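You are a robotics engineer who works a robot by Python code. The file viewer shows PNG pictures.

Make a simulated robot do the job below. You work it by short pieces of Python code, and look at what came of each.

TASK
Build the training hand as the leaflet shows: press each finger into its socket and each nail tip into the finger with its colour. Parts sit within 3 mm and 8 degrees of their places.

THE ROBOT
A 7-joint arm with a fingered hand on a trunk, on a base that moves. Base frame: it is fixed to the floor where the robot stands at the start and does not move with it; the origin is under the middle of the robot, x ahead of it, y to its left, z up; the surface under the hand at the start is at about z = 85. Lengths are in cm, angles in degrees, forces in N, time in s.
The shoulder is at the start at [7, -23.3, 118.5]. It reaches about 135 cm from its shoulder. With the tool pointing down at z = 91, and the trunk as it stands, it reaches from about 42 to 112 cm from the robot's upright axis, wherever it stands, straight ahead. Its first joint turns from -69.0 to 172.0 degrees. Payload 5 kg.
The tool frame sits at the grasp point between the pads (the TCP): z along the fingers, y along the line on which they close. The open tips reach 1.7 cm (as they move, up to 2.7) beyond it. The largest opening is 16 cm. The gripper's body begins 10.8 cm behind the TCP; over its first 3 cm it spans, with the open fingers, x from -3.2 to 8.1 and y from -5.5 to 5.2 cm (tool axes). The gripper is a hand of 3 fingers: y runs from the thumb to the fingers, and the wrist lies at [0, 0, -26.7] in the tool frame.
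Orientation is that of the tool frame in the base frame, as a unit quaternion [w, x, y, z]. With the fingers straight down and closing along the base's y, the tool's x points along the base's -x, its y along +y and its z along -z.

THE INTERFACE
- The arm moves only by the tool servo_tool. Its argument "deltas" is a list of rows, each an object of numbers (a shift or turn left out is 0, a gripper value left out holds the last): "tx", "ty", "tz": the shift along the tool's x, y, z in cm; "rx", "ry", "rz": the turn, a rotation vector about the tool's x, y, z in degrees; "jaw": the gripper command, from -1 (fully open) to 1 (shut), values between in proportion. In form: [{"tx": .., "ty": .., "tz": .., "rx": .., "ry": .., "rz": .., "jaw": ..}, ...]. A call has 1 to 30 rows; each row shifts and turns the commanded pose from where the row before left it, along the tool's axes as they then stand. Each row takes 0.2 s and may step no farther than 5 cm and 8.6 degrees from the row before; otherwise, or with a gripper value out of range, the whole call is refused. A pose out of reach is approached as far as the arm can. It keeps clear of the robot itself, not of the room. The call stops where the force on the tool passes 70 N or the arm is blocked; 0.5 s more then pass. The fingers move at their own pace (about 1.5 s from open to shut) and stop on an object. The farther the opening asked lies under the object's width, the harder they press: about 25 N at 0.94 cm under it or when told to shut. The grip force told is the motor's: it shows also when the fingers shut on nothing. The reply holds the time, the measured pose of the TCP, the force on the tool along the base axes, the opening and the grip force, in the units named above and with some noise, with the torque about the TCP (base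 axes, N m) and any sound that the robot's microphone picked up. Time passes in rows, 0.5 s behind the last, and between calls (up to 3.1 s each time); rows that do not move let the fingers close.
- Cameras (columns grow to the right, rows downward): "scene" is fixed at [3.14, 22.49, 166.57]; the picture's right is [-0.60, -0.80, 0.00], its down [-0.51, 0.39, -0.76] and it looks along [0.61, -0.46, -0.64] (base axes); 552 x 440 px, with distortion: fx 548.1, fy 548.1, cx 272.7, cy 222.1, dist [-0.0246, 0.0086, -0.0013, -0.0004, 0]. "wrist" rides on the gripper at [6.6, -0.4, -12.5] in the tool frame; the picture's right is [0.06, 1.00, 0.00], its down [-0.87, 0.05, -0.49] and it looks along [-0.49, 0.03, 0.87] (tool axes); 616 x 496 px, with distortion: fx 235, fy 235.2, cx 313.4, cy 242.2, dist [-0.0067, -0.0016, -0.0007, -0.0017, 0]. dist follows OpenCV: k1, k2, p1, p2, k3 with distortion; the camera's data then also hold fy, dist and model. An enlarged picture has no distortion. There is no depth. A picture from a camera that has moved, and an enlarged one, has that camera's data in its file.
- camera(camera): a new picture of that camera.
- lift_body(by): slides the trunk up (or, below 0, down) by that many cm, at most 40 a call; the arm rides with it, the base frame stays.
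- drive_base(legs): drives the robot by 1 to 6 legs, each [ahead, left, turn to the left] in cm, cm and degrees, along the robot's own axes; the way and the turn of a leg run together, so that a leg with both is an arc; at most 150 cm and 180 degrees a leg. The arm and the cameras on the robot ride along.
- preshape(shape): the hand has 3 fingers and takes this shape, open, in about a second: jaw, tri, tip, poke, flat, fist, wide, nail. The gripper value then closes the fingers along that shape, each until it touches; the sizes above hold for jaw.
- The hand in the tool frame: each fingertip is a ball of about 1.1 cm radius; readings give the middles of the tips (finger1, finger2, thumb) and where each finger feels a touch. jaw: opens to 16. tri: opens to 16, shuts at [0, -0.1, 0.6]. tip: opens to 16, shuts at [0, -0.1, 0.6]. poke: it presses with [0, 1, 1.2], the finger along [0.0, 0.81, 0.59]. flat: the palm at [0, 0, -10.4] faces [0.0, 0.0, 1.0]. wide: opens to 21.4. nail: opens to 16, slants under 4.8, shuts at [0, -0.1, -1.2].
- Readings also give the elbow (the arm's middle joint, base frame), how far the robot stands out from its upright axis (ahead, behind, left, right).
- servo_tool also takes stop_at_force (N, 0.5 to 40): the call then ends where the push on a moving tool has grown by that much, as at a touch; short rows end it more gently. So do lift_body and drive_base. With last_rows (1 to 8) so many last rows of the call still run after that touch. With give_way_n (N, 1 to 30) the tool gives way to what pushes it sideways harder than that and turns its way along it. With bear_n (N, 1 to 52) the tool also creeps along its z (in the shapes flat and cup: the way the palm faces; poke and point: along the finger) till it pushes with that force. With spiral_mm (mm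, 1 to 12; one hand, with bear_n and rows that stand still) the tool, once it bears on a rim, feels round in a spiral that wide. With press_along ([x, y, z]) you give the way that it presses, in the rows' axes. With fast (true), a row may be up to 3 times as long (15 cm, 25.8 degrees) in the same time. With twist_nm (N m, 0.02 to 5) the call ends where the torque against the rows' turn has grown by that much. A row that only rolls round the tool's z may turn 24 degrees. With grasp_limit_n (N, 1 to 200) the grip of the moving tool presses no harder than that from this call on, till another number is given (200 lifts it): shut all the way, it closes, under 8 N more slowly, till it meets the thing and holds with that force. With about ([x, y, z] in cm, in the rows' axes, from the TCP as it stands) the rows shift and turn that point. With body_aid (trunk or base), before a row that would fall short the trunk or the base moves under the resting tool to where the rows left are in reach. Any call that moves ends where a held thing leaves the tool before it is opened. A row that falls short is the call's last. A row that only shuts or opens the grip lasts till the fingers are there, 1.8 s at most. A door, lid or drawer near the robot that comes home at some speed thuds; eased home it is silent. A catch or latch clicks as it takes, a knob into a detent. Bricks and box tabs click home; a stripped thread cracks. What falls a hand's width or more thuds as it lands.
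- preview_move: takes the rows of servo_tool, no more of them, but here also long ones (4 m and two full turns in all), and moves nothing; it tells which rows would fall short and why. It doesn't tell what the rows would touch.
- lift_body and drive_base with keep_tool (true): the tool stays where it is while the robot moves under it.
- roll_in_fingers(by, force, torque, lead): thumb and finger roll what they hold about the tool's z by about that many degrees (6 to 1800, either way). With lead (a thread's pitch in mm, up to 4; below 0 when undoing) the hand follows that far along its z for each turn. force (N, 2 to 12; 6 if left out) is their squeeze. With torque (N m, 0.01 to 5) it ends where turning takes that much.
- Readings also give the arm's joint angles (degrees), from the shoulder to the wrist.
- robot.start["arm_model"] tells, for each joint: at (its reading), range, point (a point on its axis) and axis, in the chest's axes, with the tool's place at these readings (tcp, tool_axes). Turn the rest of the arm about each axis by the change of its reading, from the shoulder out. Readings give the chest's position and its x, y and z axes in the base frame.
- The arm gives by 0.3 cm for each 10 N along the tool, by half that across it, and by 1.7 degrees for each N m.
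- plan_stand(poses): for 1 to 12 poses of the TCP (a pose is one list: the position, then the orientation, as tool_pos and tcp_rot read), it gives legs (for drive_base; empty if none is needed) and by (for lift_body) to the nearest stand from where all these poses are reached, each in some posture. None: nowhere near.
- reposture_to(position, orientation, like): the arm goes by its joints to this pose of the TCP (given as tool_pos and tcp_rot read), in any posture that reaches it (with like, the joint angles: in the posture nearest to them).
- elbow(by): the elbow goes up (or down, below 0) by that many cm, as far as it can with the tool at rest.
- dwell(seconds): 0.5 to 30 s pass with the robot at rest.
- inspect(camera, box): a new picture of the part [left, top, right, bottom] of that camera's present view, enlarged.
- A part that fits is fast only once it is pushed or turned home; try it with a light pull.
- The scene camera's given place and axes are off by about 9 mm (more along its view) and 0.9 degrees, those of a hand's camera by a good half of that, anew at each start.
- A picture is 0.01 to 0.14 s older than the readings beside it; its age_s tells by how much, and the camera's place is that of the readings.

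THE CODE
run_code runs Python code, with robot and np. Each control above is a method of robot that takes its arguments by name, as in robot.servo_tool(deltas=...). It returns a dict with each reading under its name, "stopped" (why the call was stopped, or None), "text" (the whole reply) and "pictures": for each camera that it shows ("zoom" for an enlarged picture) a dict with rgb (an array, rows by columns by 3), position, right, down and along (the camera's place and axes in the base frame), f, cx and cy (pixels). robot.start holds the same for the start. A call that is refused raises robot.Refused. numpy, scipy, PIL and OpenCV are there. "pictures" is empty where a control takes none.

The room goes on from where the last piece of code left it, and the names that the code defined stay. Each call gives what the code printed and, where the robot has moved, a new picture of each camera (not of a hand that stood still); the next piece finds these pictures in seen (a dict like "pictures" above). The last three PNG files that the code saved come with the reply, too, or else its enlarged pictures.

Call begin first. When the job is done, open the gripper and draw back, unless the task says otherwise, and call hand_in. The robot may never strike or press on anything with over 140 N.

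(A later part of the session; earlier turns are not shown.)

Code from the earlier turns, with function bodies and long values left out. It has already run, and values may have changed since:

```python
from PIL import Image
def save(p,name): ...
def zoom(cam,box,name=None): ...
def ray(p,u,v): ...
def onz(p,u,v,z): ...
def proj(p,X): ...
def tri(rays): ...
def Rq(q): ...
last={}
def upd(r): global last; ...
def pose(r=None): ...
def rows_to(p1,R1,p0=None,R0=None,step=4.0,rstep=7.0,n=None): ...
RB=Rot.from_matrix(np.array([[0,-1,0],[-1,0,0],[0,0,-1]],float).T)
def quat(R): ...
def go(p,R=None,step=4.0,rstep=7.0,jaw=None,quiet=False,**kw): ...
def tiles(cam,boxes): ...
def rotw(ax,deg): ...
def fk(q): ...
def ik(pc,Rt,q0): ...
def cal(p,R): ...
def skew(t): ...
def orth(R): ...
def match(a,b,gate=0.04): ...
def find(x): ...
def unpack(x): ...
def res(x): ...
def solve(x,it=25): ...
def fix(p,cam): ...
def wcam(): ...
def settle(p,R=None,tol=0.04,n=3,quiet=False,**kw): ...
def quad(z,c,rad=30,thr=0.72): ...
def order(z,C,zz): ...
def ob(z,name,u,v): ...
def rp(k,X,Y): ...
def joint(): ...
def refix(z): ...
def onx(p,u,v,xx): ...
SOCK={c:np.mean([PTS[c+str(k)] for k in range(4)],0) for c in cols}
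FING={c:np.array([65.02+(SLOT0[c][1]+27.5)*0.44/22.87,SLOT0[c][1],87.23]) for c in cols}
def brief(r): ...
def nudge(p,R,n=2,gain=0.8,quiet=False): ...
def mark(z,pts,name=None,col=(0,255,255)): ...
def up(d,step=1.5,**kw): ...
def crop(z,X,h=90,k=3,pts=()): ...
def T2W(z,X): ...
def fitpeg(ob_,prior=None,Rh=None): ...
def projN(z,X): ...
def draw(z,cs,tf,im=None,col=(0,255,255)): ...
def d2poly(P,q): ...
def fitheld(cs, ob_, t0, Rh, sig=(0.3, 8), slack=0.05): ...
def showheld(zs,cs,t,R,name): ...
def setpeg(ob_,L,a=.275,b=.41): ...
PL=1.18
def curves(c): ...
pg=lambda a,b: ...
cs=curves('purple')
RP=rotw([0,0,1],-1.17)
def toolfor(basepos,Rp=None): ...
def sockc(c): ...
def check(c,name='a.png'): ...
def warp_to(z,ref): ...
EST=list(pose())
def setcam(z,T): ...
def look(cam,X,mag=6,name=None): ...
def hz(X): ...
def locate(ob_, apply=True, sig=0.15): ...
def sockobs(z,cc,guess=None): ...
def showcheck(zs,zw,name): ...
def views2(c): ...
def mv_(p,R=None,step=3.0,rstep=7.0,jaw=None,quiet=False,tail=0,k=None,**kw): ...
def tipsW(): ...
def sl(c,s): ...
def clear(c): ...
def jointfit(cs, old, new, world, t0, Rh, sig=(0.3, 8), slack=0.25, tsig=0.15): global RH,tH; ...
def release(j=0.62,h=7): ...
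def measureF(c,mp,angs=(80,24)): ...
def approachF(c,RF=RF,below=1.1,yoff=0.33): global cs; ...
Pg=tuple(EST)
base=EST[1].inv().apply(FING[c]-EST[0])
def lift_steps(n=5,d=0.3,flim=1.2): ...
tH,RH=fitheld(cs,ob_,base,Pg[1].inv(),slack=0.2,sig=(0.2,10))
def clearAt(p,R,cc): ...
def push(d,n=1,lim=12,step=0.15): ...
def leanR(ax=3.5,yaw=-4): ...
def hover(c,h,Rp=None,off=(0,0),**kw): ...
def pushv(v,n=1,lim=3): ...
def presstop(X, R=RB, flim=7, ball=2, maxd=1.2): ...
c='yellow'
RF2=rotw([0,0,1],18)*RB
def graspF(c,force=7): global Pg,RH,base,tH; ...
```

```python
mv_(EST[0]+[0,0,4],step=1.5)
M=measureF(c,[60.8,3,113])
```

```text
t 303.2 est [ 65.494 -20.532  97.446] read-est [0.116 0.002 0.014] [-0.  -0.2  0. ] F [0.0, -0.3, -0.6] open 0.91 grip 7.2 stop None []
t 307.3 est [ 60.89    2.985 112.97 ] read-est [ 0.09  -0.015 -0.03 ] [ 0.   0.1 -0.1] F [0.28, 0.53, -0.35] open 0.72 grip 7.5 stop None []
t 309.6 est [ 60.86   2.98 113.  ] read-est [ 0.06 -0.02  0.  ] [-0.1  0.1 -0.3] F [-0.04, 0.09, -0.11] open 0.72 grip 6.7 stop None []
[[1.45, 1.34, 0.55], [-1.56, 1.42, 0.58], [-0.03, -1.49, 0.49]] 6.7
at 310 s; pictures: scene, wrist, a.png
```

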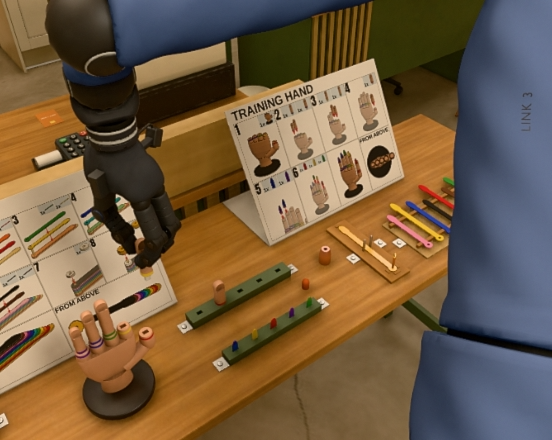

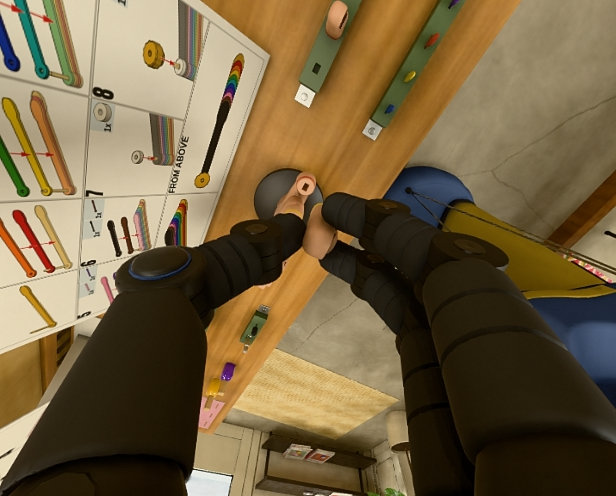

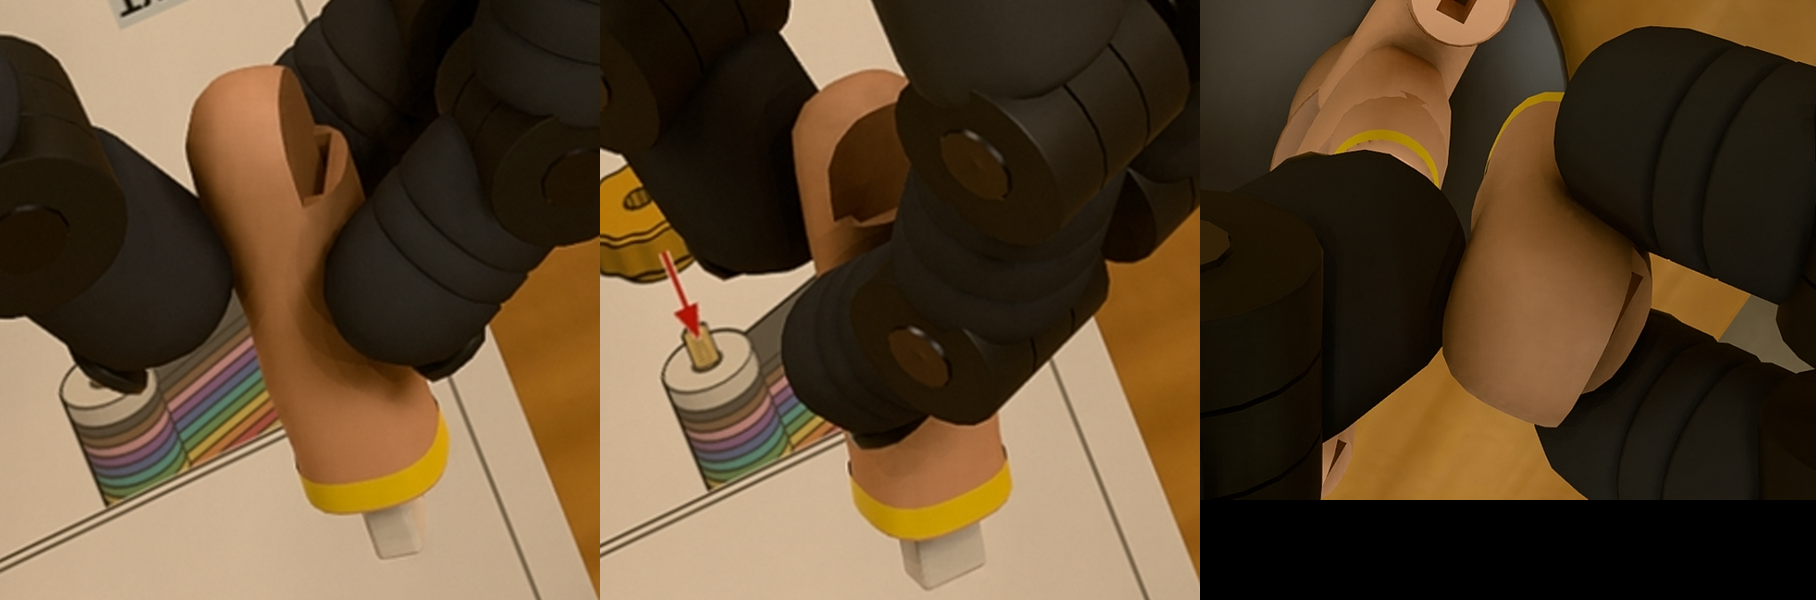

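```python
ob_=[(M[0],pg(1,1),[(378,559)]),(M[0],pg(-1,1),[(421,553)]),(M[0],'rb',[(308,500),(335,514),(385,508),(425,492),(447,455)]),(M[0],sl(c,1),[(325,193)]),(M[0],sl(c,-1),[(333,134)]),(M[0],'face',[(284,68),(279,100),(285,150)]),
(M[1],pg(1,1),[(305,570)]),(M[1],pg(-1,1),[(327,590)]),(M[1],pg(-1,-1),[(386,565)]),(M[1],'rb',[(258,508),(280,532),(310,541),(360,529),(405,500)]),(M[1],'face',[(232,185),(235,150),(262,120),(290,102)]),(M[1],sl(c,1),[(256,226)]),
(M[2],'rb',[(291,150),(312,110),(340,93),(360,92)]),(M[2],'rt',[(305,132),(325,108),(355,100)]),(M[2],'face',[(362,425),(385,390),(410,330),(430,272)])]
tH,RH=fitheld(cs,ob_,base,Pg[1].inv(),slack=0.2,sig=(0.4,12))
showheld(M,cs,tH,RH,'a.png')
clearAt(*toolfor(SOCK[c]),'green')
Rl=rotw([1,0,0],6)*RP
clearAt(*toolfor(SOCK[c]+[0,0,-0.7]+Rl.apply([0,0,PL]),Rl),'green')
```

```text
shift [-0.517  0.451 -0.33 ] rot(piece axes) [ 5.   5.6 -2.3] sd [0.04 0.02 0.11 0.27 0.16 1.07] rms mm 0.25 slack [-0.08  0.1  -0.05 -0.1   0.09 -0.1 ]
green [ 2.03 -0.19  0.52] ball z - top [-3.43 -3.81 -3.36] yaw [-5.9 -4.6 19.1]
green [2.53 0.16 0.89] ball z - top [-3.16 -3.24 -2.85] yaw [ 0.1 -5.6 18.9]
at 310 s; pictures: a.png
```

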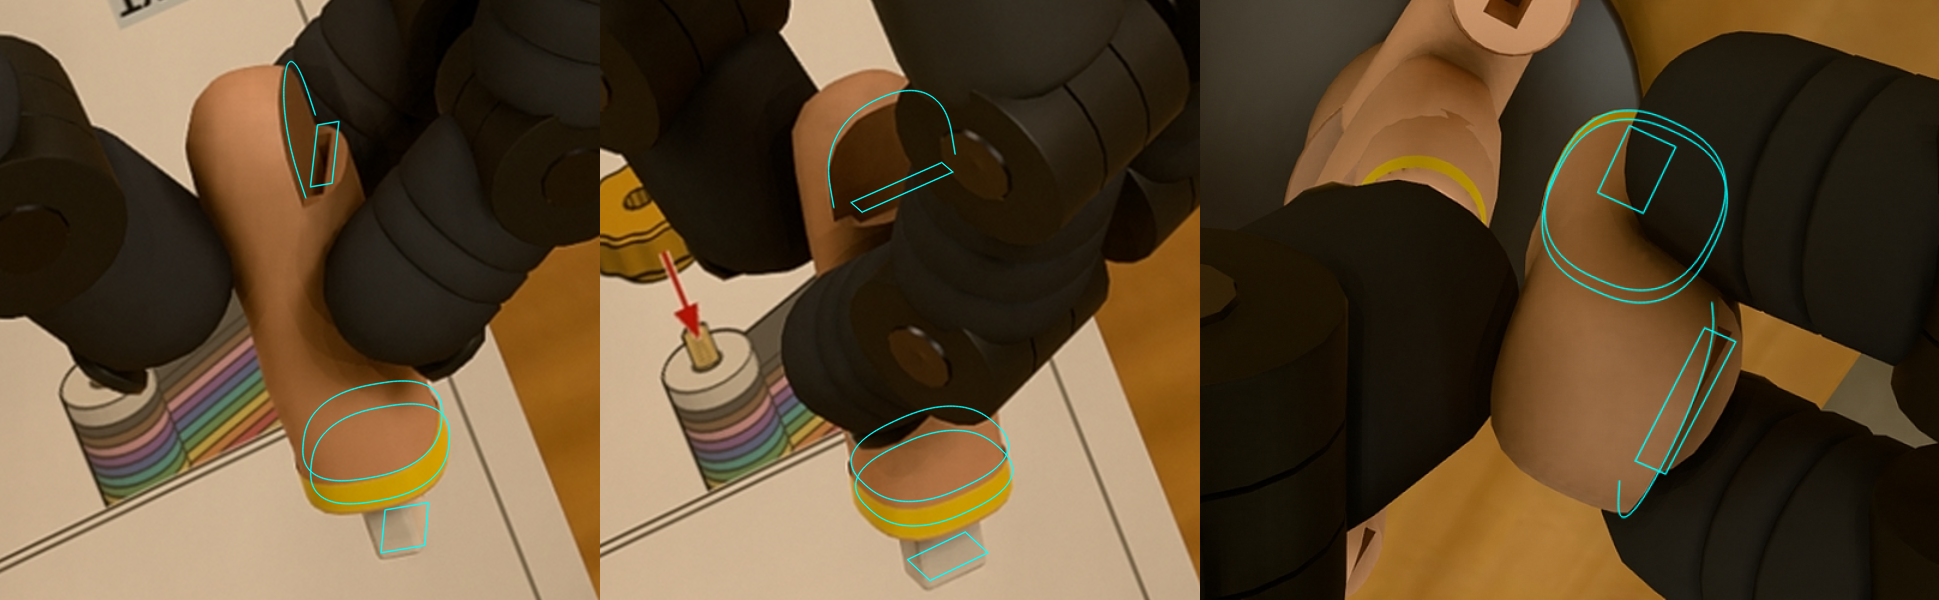

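```python
Rl=rotw([0,1,0],-2)*rotw([1,0,0],6)*rotw([0,0,1],1.5)*RP
clearAt(*toolfor(SOCK[c]+[0,0,-0.7]+Rl.apply([0,0,PL]),Rl),'green')
p,R=toolfor(SOCK[c]+[0,0,6]+Rl.apply([0,0,PL]),Rl);mv_(p+[-0.1,-0.2,0],R,tail=1)
hover(c,1.0,Rl,off=(-0.15,-0.05),stop_at_force=2)
zs,zw=views2(c);locate(sockobs(zw,'red'));print(last['touch'])
wz=look('wrist',hz([0,0,1]),6);zt=look('scene',hz(tH+[0,0,-2.6]),6);zt=crop(zt,hz(tH+[0,0,-2.8]),150,2)
zs=setcam(zs,EST)
Image.fromarray(np.hstack([zs['rgb'],zt['rgb'],np.pad(wz['rgb'],((0,100),(0,0),(0,0)))])).save('a.png')
showheld([zs,zt,wz],cs,tH,RH,'b.png')
```

```text
green [2.54 0.3  0.73] ball z - top [-3.17 -3.29 -2.78] yaw [-0.3 -7.8 20.4]
t 310.6 est [ 60.864   7.917 110.983] read-est [-0.134  0.033 -0.173] [-0.1 -0.2 -0.2] F [-0.5, -0.5, 0.1] open 0.73 grip 6.8 stop None []
t 313.2 est [ 60.931   8.07  106.067] read-est [0.139 0.04  0.023] [-0.1 -0.  -0.2] F [0.15, -0.01, -0.2] open 0.8 grip 6.8 stop None []
tool correction [ 0.195  0.023 -0.025  0.005 -0.022  0.002] rms mm 0.03
[[0.81, 0.9, 0.49], [-0.93, 1.02, 0.32], [-0.14, -0.58, 0.46]]
at 313 s; pictures: scene, wrist, a.png, b.png
```

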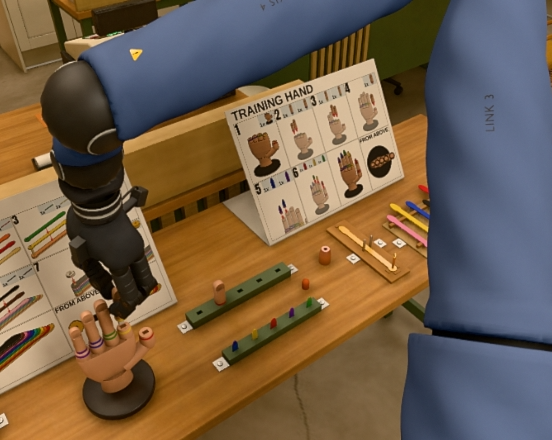

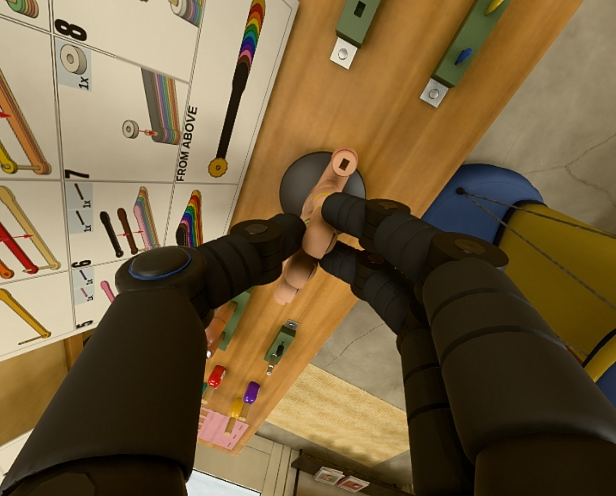

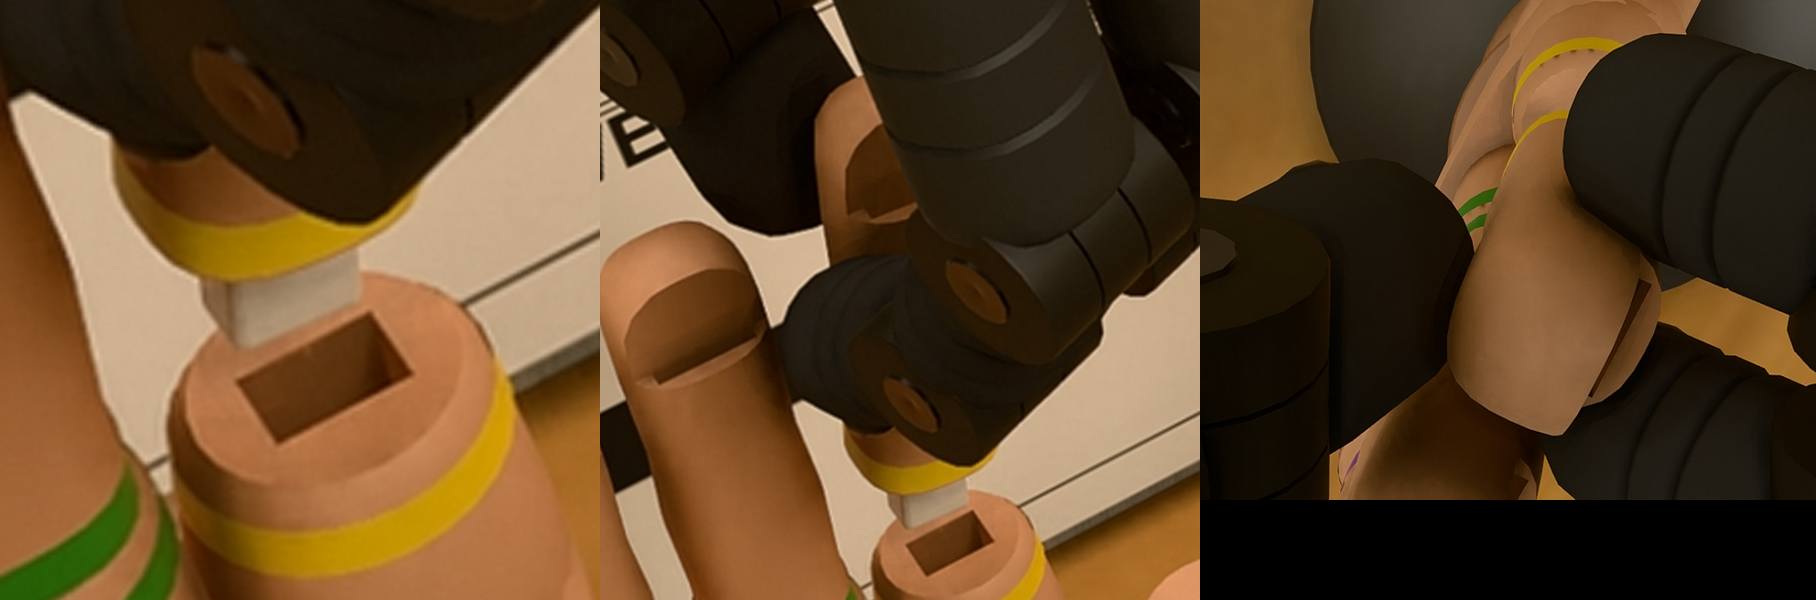

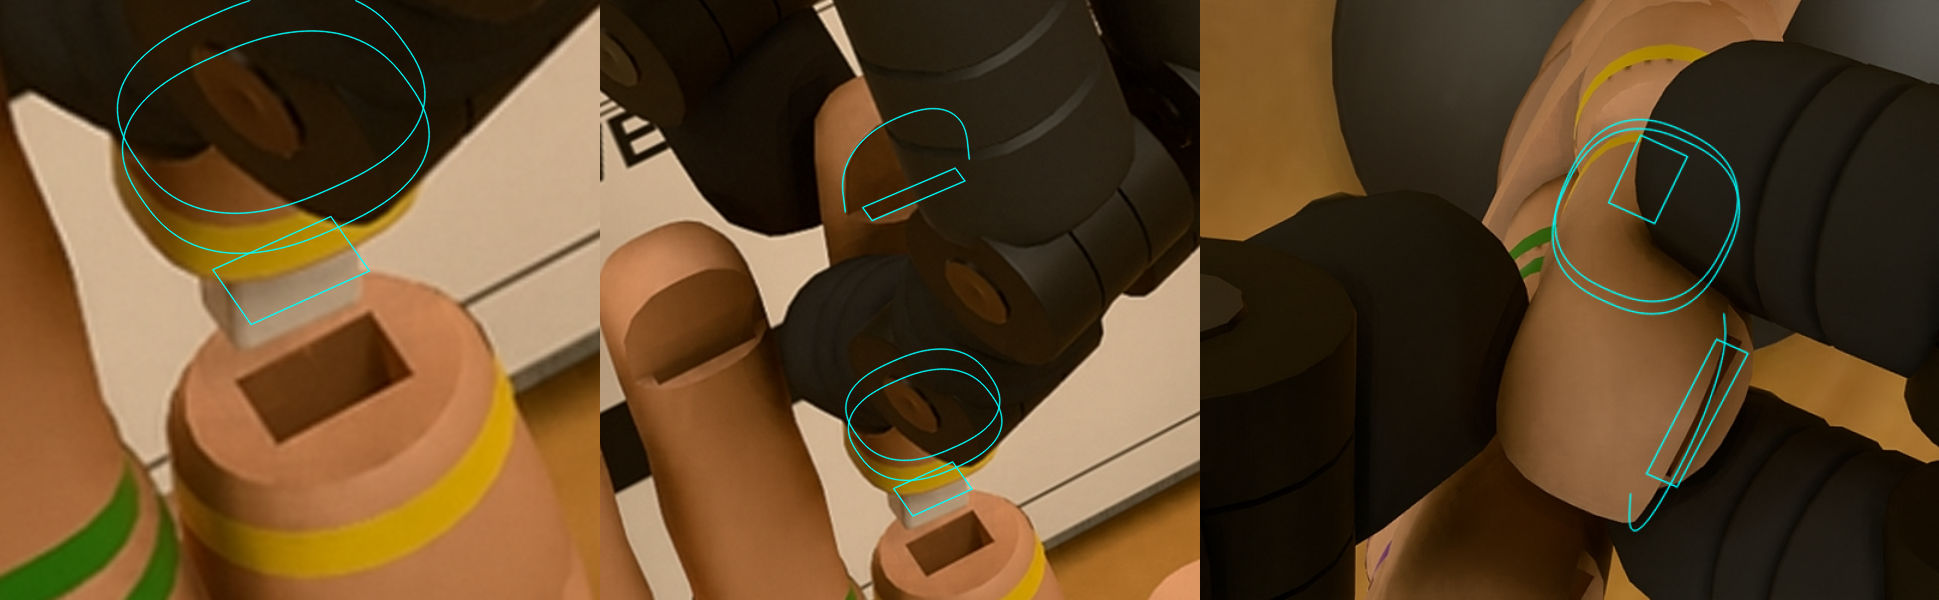

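```python
new=[(zs,pg(-1,1),[(238,351)]),(zs,pg(-1,-1),[(362,299)]),(zs,pg(1,1),[(203,302)]),(zs,'rb',[(120,195),(160,255),(200,278),(240,282),(310,266),(370,237)]),(zs,'rt',[(150,195),(190,219),(240,225),(290,215)]),
(zt,'face',[(246,190),(250,160),(268,134)]),(zt,sl(c,1),[(269,221)]),
(wz,'rb',[(305,160),(330,122),(350,113),(365,112)]),(wz,'rt',[(325,138),(345,122),(362,119)]),(wz,'face',[(362,433),(385,398),(410,345),(436,280)]),(wz,sl(c,-1),[(452,281)]),(wz,sl(c,1),[(392,397)])]
wo=sockobs(setcam(zw,EST),'red')
tH0,RH0=tH.copy(),RH
jointfit(cs,[],new,wo,tH0,RH0,sig=(0.2,6))
print('peg bottom - socket',hz(tH+RH.apply([0,0,-PL]))-SOCK[c],np.degrees((EST[1]*RH*RP.inv()).as_rotvec()))
showheld([setcam(z,EST) for z in (zs,zt,wz)],cs,tH,RH,'a.png')
Rl=rotw([0,1,0],-1.5)*rotw([1,0,0],6)*rotw([0,0,1],1)*RP
clearAt(*toolfor(SOCK[c]+[0,0,-0.7]+Rl.apply([0,0,PL]),Rl),'green')
hover(c,0.2,Rl,stop_at_force=2)
zs,zw=views2(c);showcheck(zs,zw,'b.png');print(last['touch'])
```

```text
shift [-0.133  0.056 -0.002] rot [ 1.7  1.7 -0.4] tool [-0.005  0.008 -0.064  0.001 -0.005  0.002] rms mm 0.29 slack []
peg bottom - socket [-0.03   0.137  0.915] [ 7.696 -0.419  1.293]
green [2.54 0.27 0.75] ball z - top [-3.1  -3.33 -2.74] yaw [-2.2 -8.6 20.1]
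t 314.1 est [ 61.042   8.121 105.285] read-est [-0.192  0.029  0.125] [-0.2  0.2  0.3] F [0.19, 0.21, -0.13] open 0.8 grip 7.1 stop None []
[[0.78, 0.83, 0.49], [-0.82, 1.02, 0.25], [-0.15, -0.65, 0.38]]
at 314 s; pictures: scene, wrist, a.png, b.png
```

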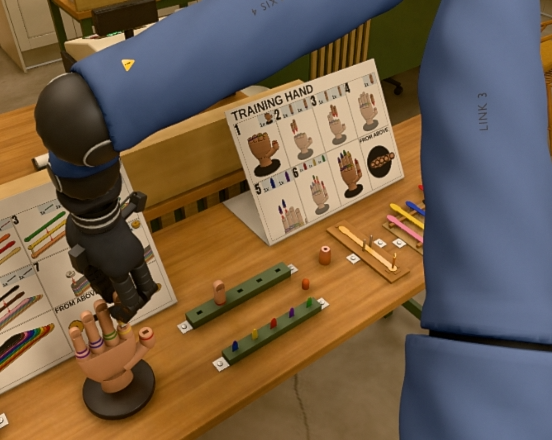

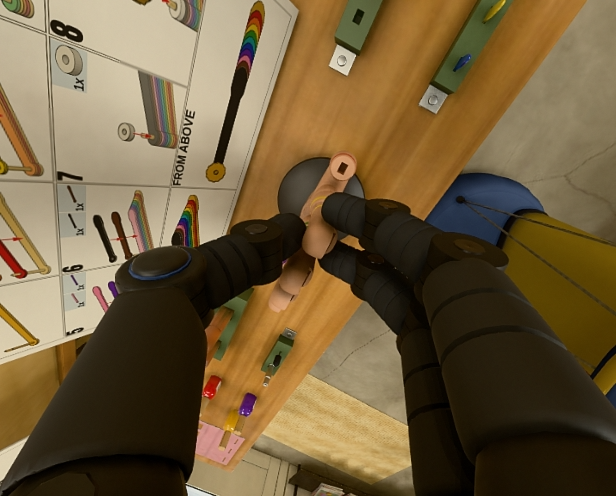

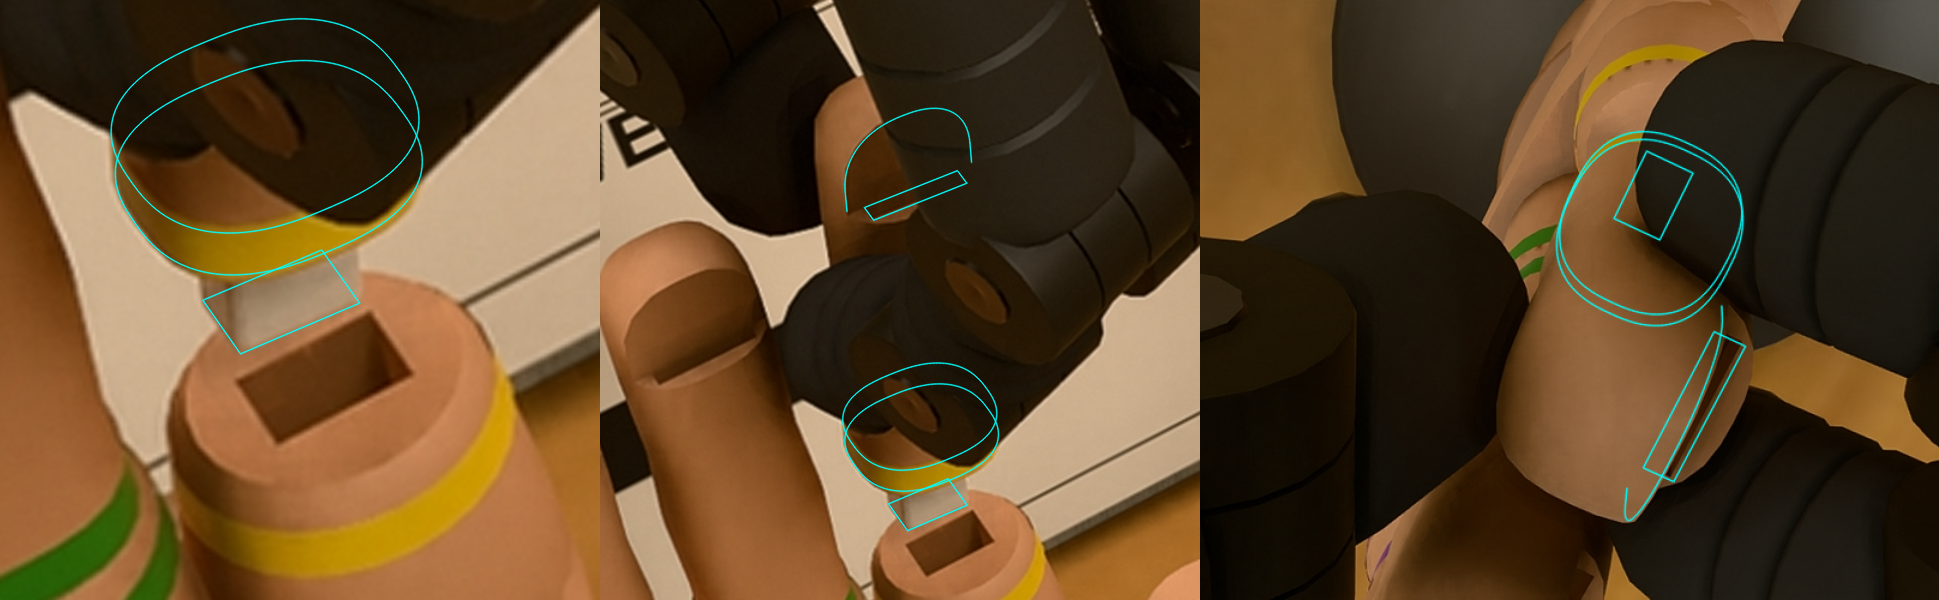

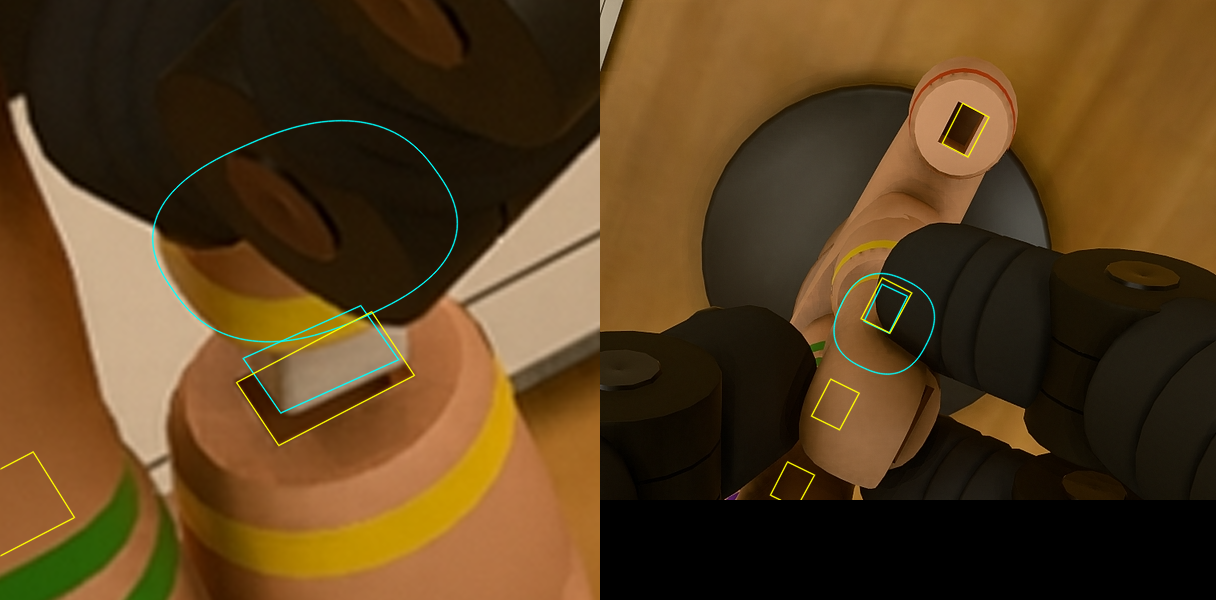

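```python
mv_(EST[0]+[0.04,0.04,0],tail=1)
r=pushv(np.array([0.02,0.08,-1])*0.2,6,lim=2.8)
print('peg bottom - socket',hz(tH+RH.apply([0,0,-PL]))-SOCK[c])
zs,zw=views2(c);showcheck(zs,zw,'b.png')
```

```text
t 314.6 est [ 61.082   8.161 105.285] read-est [-0.122 -0.011  0.085] [-0.2  0.1  0.2] F [-0.2, -1.0, -0.3] open 0.8 grip 6.7 stop None []
est [ 61.09   8.18 105.08] F [-0.01 -0.4  -0.29] open 0.81 [[0.83, 0.86, 0.54], [-0.89, 0.96, 0.29], [-0.16, -0.57, 0.42]] None []
est [ 61.09   8.19 104.88] F [ 0.4  -0.72  1.34] open 0.82 [[0.81, 0.94, 0.54], [-0.89, 1.03, 0.3], [-0.11, -0.59, 0.39]] None []
est [ 61.09   8.21 104.68] F [0.71 0.34 3.34] open 0.83 [[0.8, 0.88, 0.48], [-0.83, 1.01, 0.31], [-0.06, -0.58, 0.31]] None []
peg bottom - socket [ 0.042  0.07  -0.401]
at 318 s; pictures: scene, wrist, b.png
```

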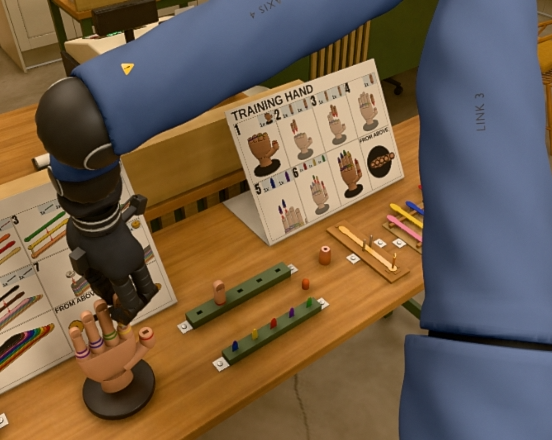

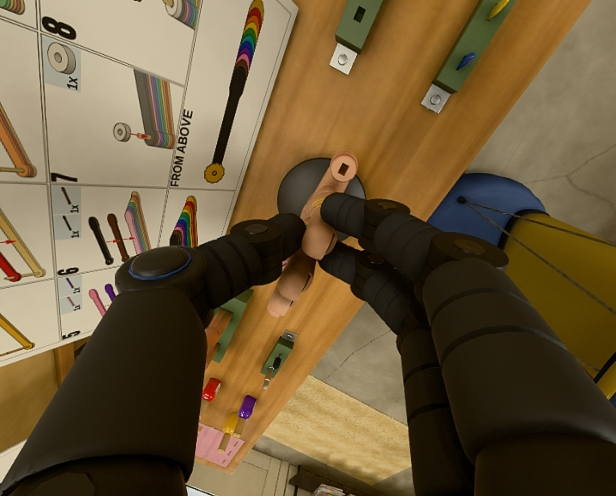

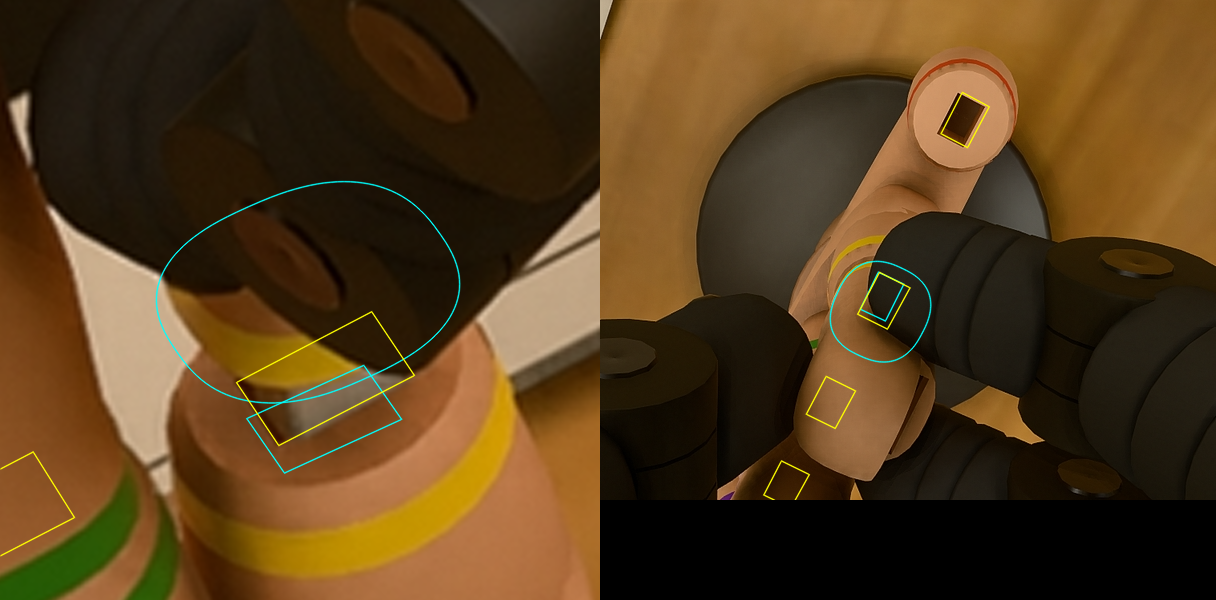

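```python
mv_(EST[0]+[0,0,0.7],step=0.3,tail=3)
zs,zw=views2(c);locate(sockobs(zw,'red'));print(last['touch'],last['fingertips'])
wz=look('wrist',hz([0,0,1]),6);zt=look('scene',hz(tH+[0,0,-2.6]),6);zt=crop(zt,hz(tH+[0,0,-2.8]),150,2)
zs=setcam(zs,EST)
Image.fromarray(np.hstack([zs['rgb'],zt['rgb'],np.pad(wz['rgb'],((0,100),(0,0),(0,0)))])).save('a.png')
```

```text
t 319.0 est [ 61.094   8.209 105.385] read-est [-0.114 -0.089  0.055] [-0.   0.1  0. ] F [0.07, 0.05, 0.18] open 0.78 grip 5.6 stop None []
tool correction [-0.078 -0.095 -0.01  -0.013  0.012 -0.004] rms mm 0.02
[[0.79, 0.92, 0.48], [-0.81, 0.93, 0.33], [-0.15, -0.63, 0.4]] [[1.59, 1.22, 0.63], [-1.56, 1.42, 0.58], [-0.03, -1.49, 0.49]]
at 319 s; pictures: scene, wrist, a.png
```

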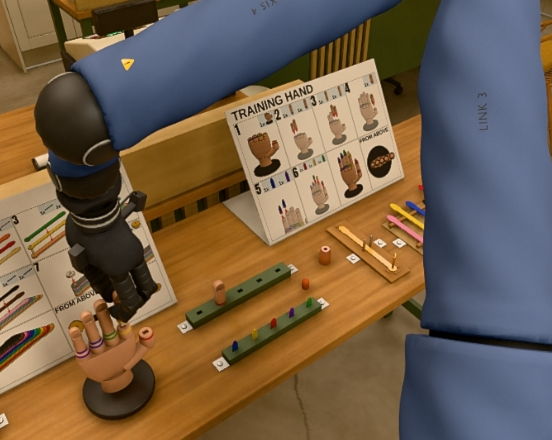

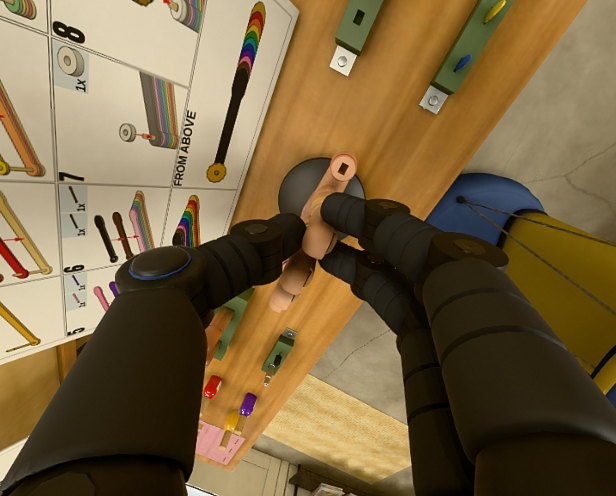

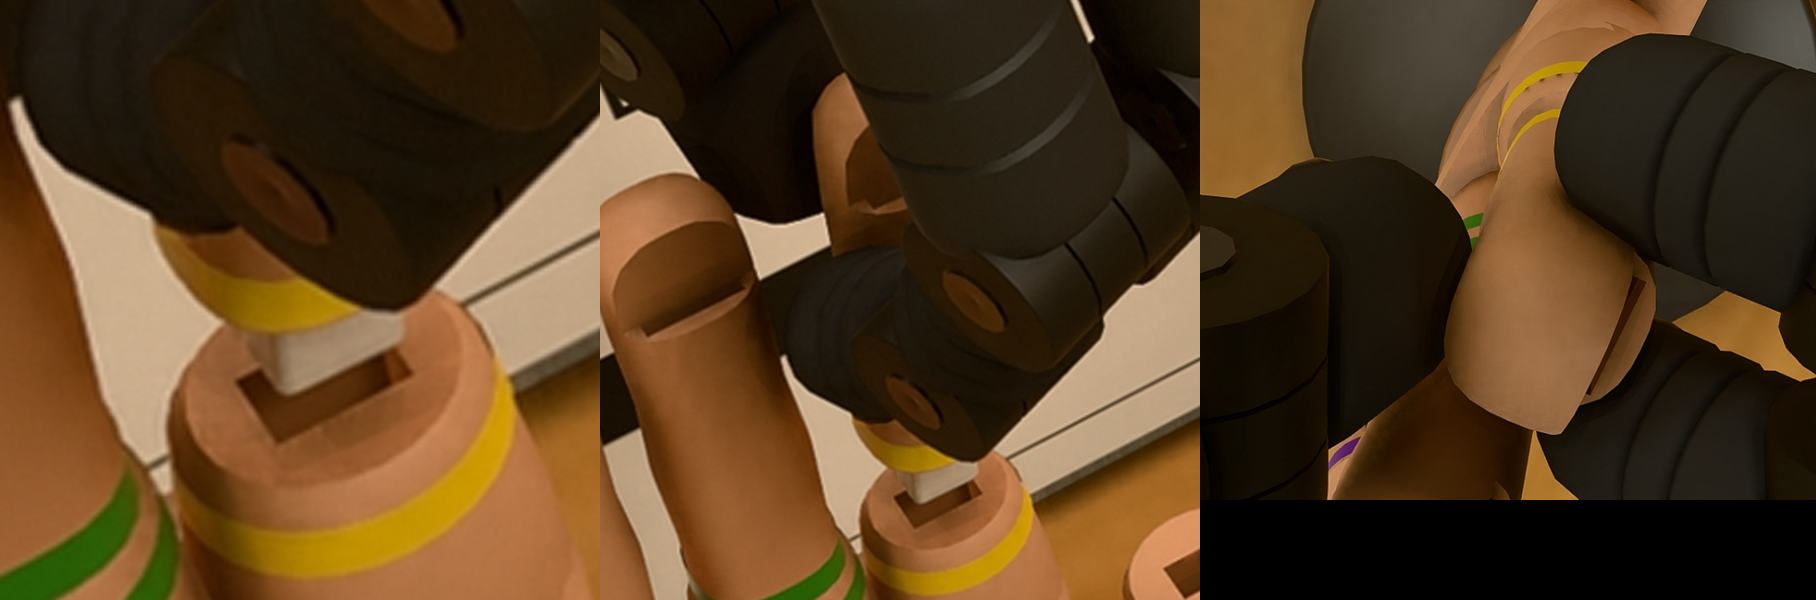

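```python
mv_(EST[0]+[0.13,0.10,0],tail=1)
mv_(EST[0]+[0,0,-0.35],step=0.2,tail=2)
zs,zw=views2(c);save(zs,'a.png')
r=pushv(np.array([0.02,0.08,-1])*0.2,5,lim=2.5)
zs,zw=views2(c);save(zs,'b.png')
```

```text
t 319.5 est [ 61.145   8.214 105.375] read-est [-0.095  0.036  0.045] [-0.  0.  0.] F [0.0, -0.3, 0.3] open 0.86 grip 4.9 stop None []
t 320.7 est [ 61.145   8.214 105.025] read-est [-0.055  0.146 -0.075] [-0.  0.  0.] F [-0.03, -0.02, -0.04] open 0.9 grip 4.4 stop None []
est [ 61.15   8.23 104.82] F [-0.29 -0.15  1.32] open 0.91 [[0.84, 0.89, 0.58], [-0.8, 0.98, 0.48], [-0.05, -0.61, 0.36]] None []
est [ 61.15   8.25 104.62] F [-1.2  -0.04  4.84] open 0.77 [[0.83, 0.88, 0.57], [-0.83, 1.05, 1.29], [-0.13, -0.6, 0.21]] None []
at 323 s; pictures: scene, wrist, a.png, b.png
```

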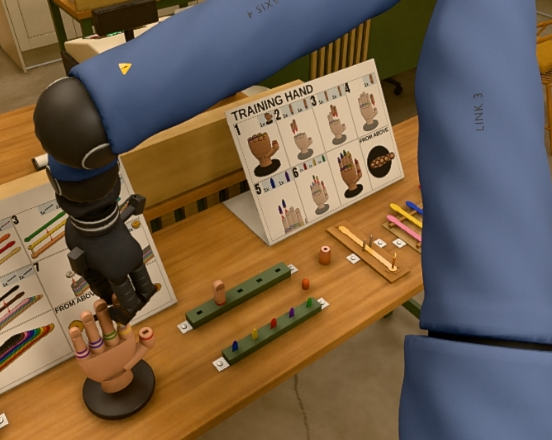

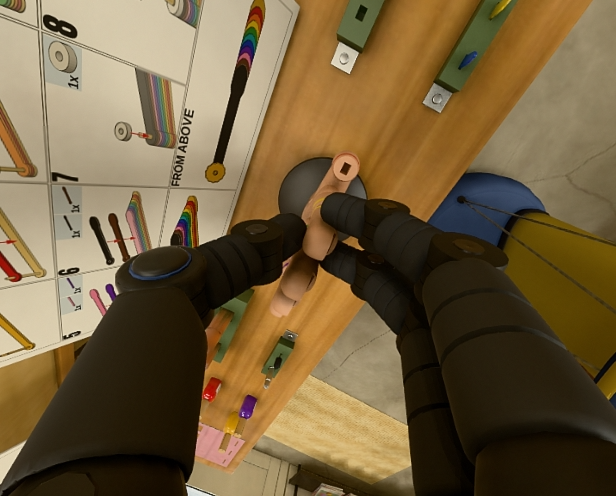

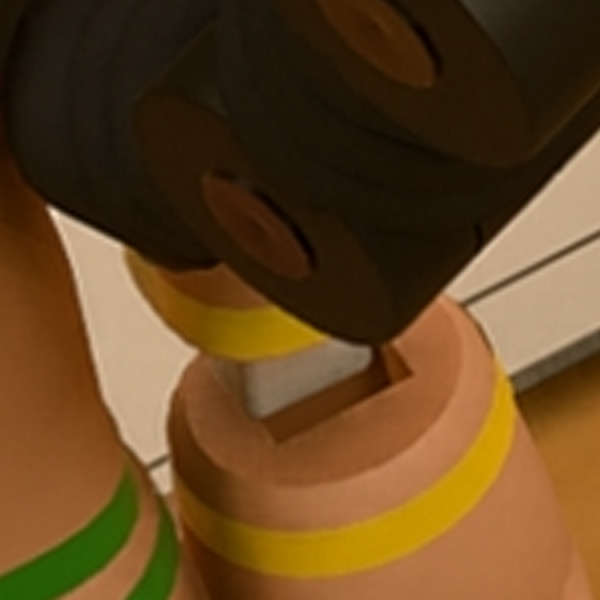

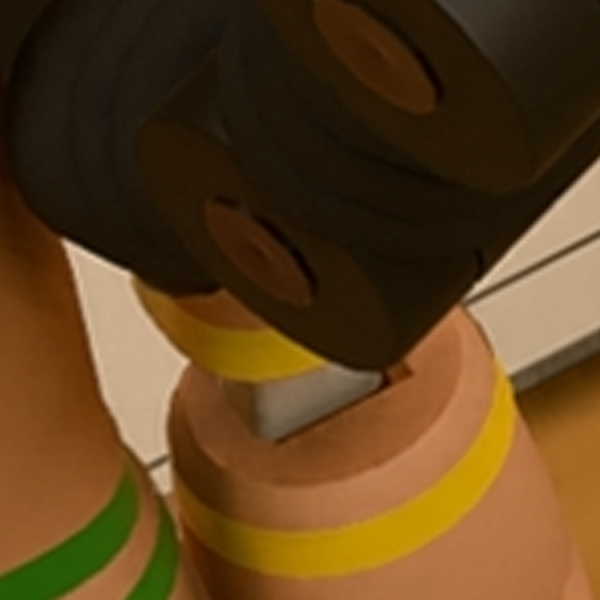

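```python
mv_(EST[0]+[0,0,0.35],step=0.2,tail=2);print(last['touch'])
mv_(EST[0]+[-0.02,-0.12,0],tail=3)
zs,zw=views2(c);save(zs,'a.png');print(last['touch'])
```

```text
t 323.8 est [ 61.153   8.246 104.975] read-est [-0.053 -0.006  0.085] [ 0.1 -0.1  0.1] F [-0.02, -0.26, -0.35] open 0.78 grip 6.9 stop None []
[[0.72, 0.88, 0.45], [-0.75, 0.98, 0.67], [-0.17, -0.46, 0.16]]
t 324.7 est [ 61.133   8.126 104.975] read-est [-0.083  0.164  0.045] [ 0.  -0.1  0. ] F [0.14, 0.21, 0.13] open 0.78 grip 6.9 stop None []
[[0.74, 0.97, 0.52], [-0.81, 1.03, 0.53], [-0.11, -0.52, 0.23]]
at 325 s; pictures: scene, wrist, a.png
```

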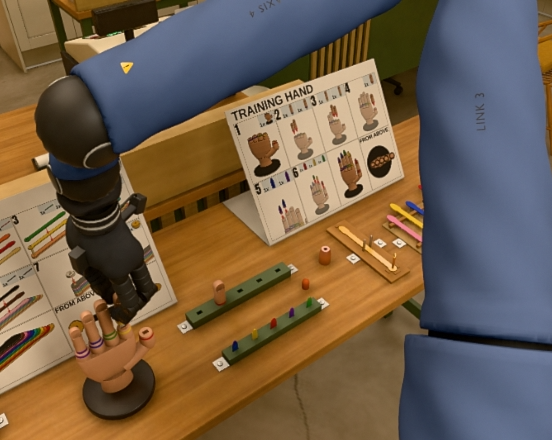

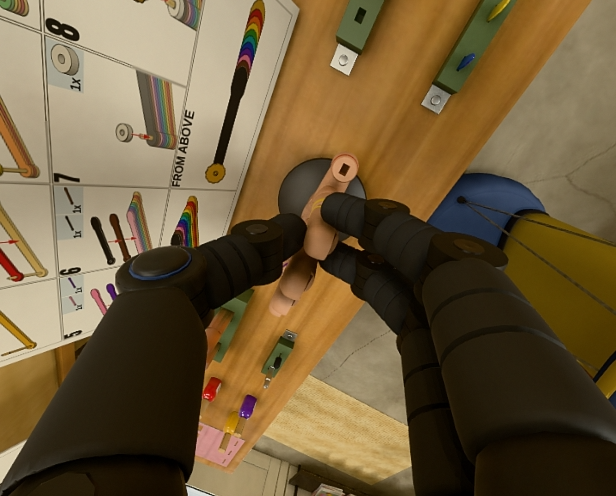

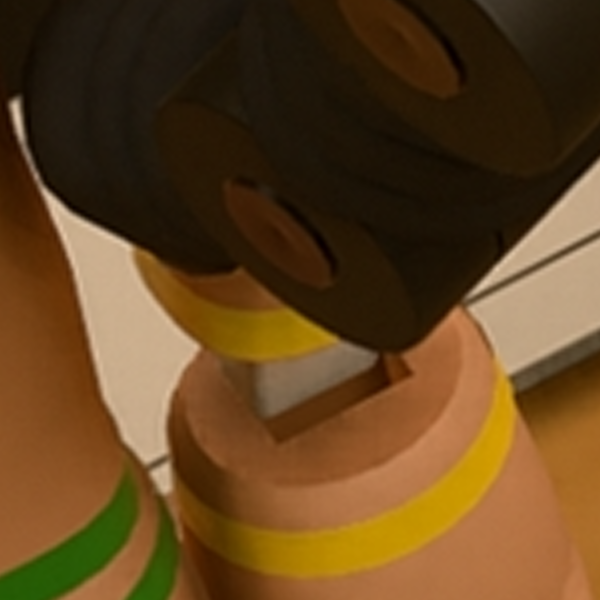

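```python
mv_(EST[0]+[-0.02,-0.08,0],tail=2)
zs,zw=views2(c);save(zs,'a.png')
r=pushv(np.array([0.0,0.05,-1])*0.2,5,lim=2.5)
zs,zw=views2(c);save(zs,'b.png')
```

```text
t 325.4 est [ 61.113   8.046 104.975] read-est [-0.053  0.114  0.015] [ 0. -0.  0.] F [-0.03, 0.0, -0.13] open 0.78 grip 7.0 stop None []
est [ 61.11   8.06 104.77] F [-0.28 -0.3   2.31] open 0.78 [[0.78, 0.86, 0.5], [-0.73, 0.99, 0.61], [-0.08, -0.49, 0.18]] None []
est [ 61.11   8.07 104.57] F [-1.25  0.54  2.29] open 0.75 [[0.87, 0.78, 0.53], [-0.79, 0.91, 0.92], [-0.14, -0.63, 0.24]] None []
at 328 s; pictures: scene, wrist, a.png, b.png
```

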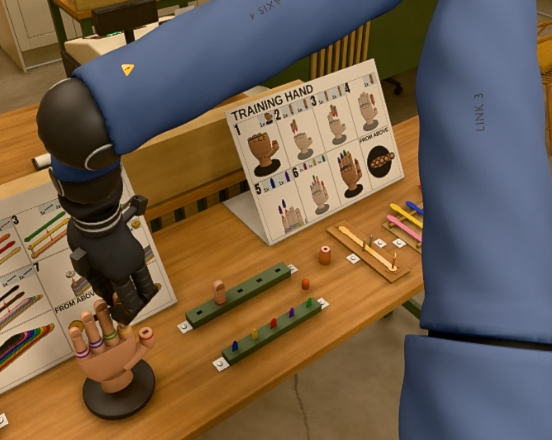

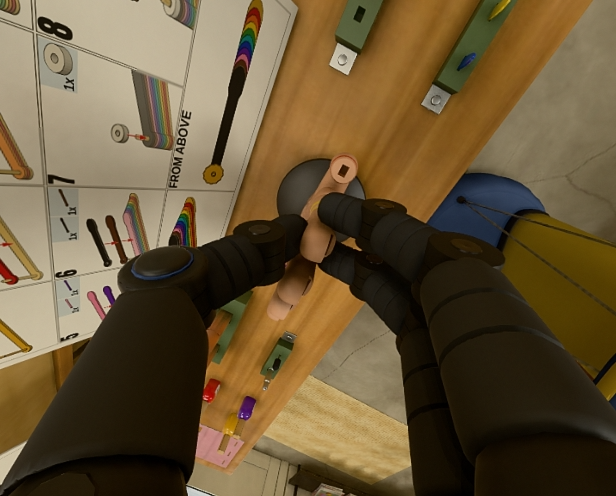

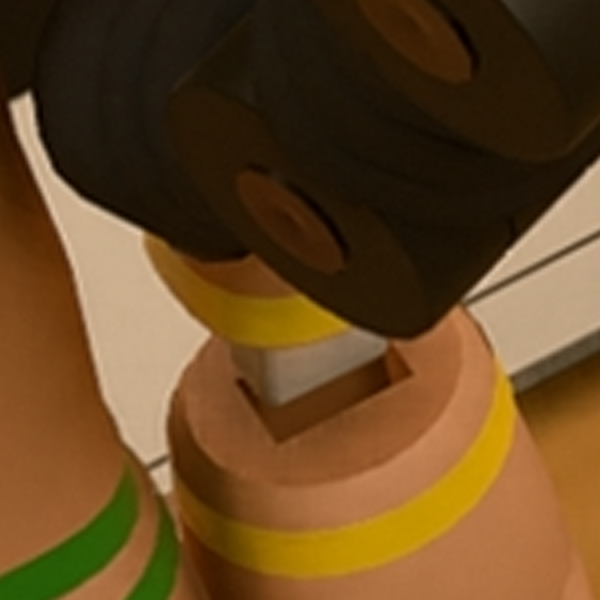

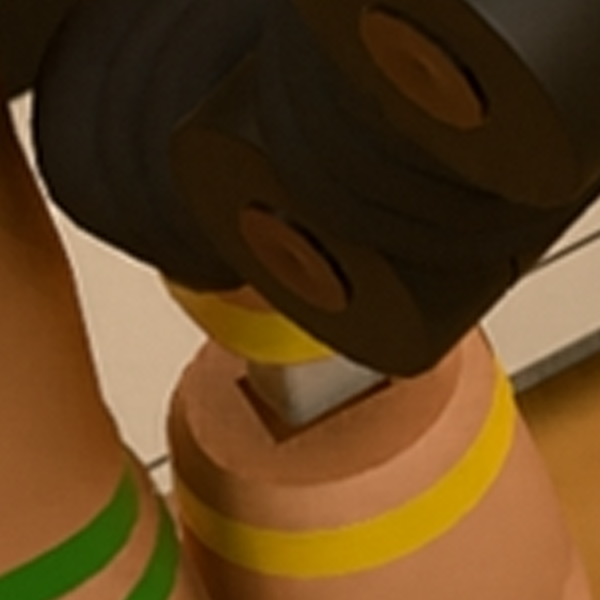

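```python
mv_(EST[0]+[0,0,0.1],tail=3);print(last['touch'],last['fingertips'])
zs,zw=views2(c);locate(sockobs(zw,'red'))
wz=look('wrist',hz([0,0,1]),6);zt=look('scene',hz(tH+[0,0,-2.6]),6);zt=crop(zt,hz(tH+[0,0,-2.8]),150,2)
zs=setcam(zs,EST)
Image.fromarray(np.hstack([zs['rgb'],zt['rgb'],np.pad(wz['rgb'],((0,100),(0,0),(0,0)))])).save('a.png')
```

```text
t 328.4 est [ 61.113   8.066 104.675] read-est [-0.073  0.004  0.035] [0.1 0.1 0. ] F [-0.99, 0.34, 0.21] open 0.74 grip 7.2 stop None []
[[0.79, 0.79, 0.43], [-0.94, 0.93, 0.92], [-0.03, -0.6, 0.1]] [[1.53, 1.22, 0.56], [-1.51, 1.26, 0.46], [-0.04, -1.33, 0.37]]
tool correction [ 0.011 -0.011 -0.014 -0.001 -0.002 -0.002] rms mm 0.02
at 328 s; pictures: scene, wrist, a.png
```

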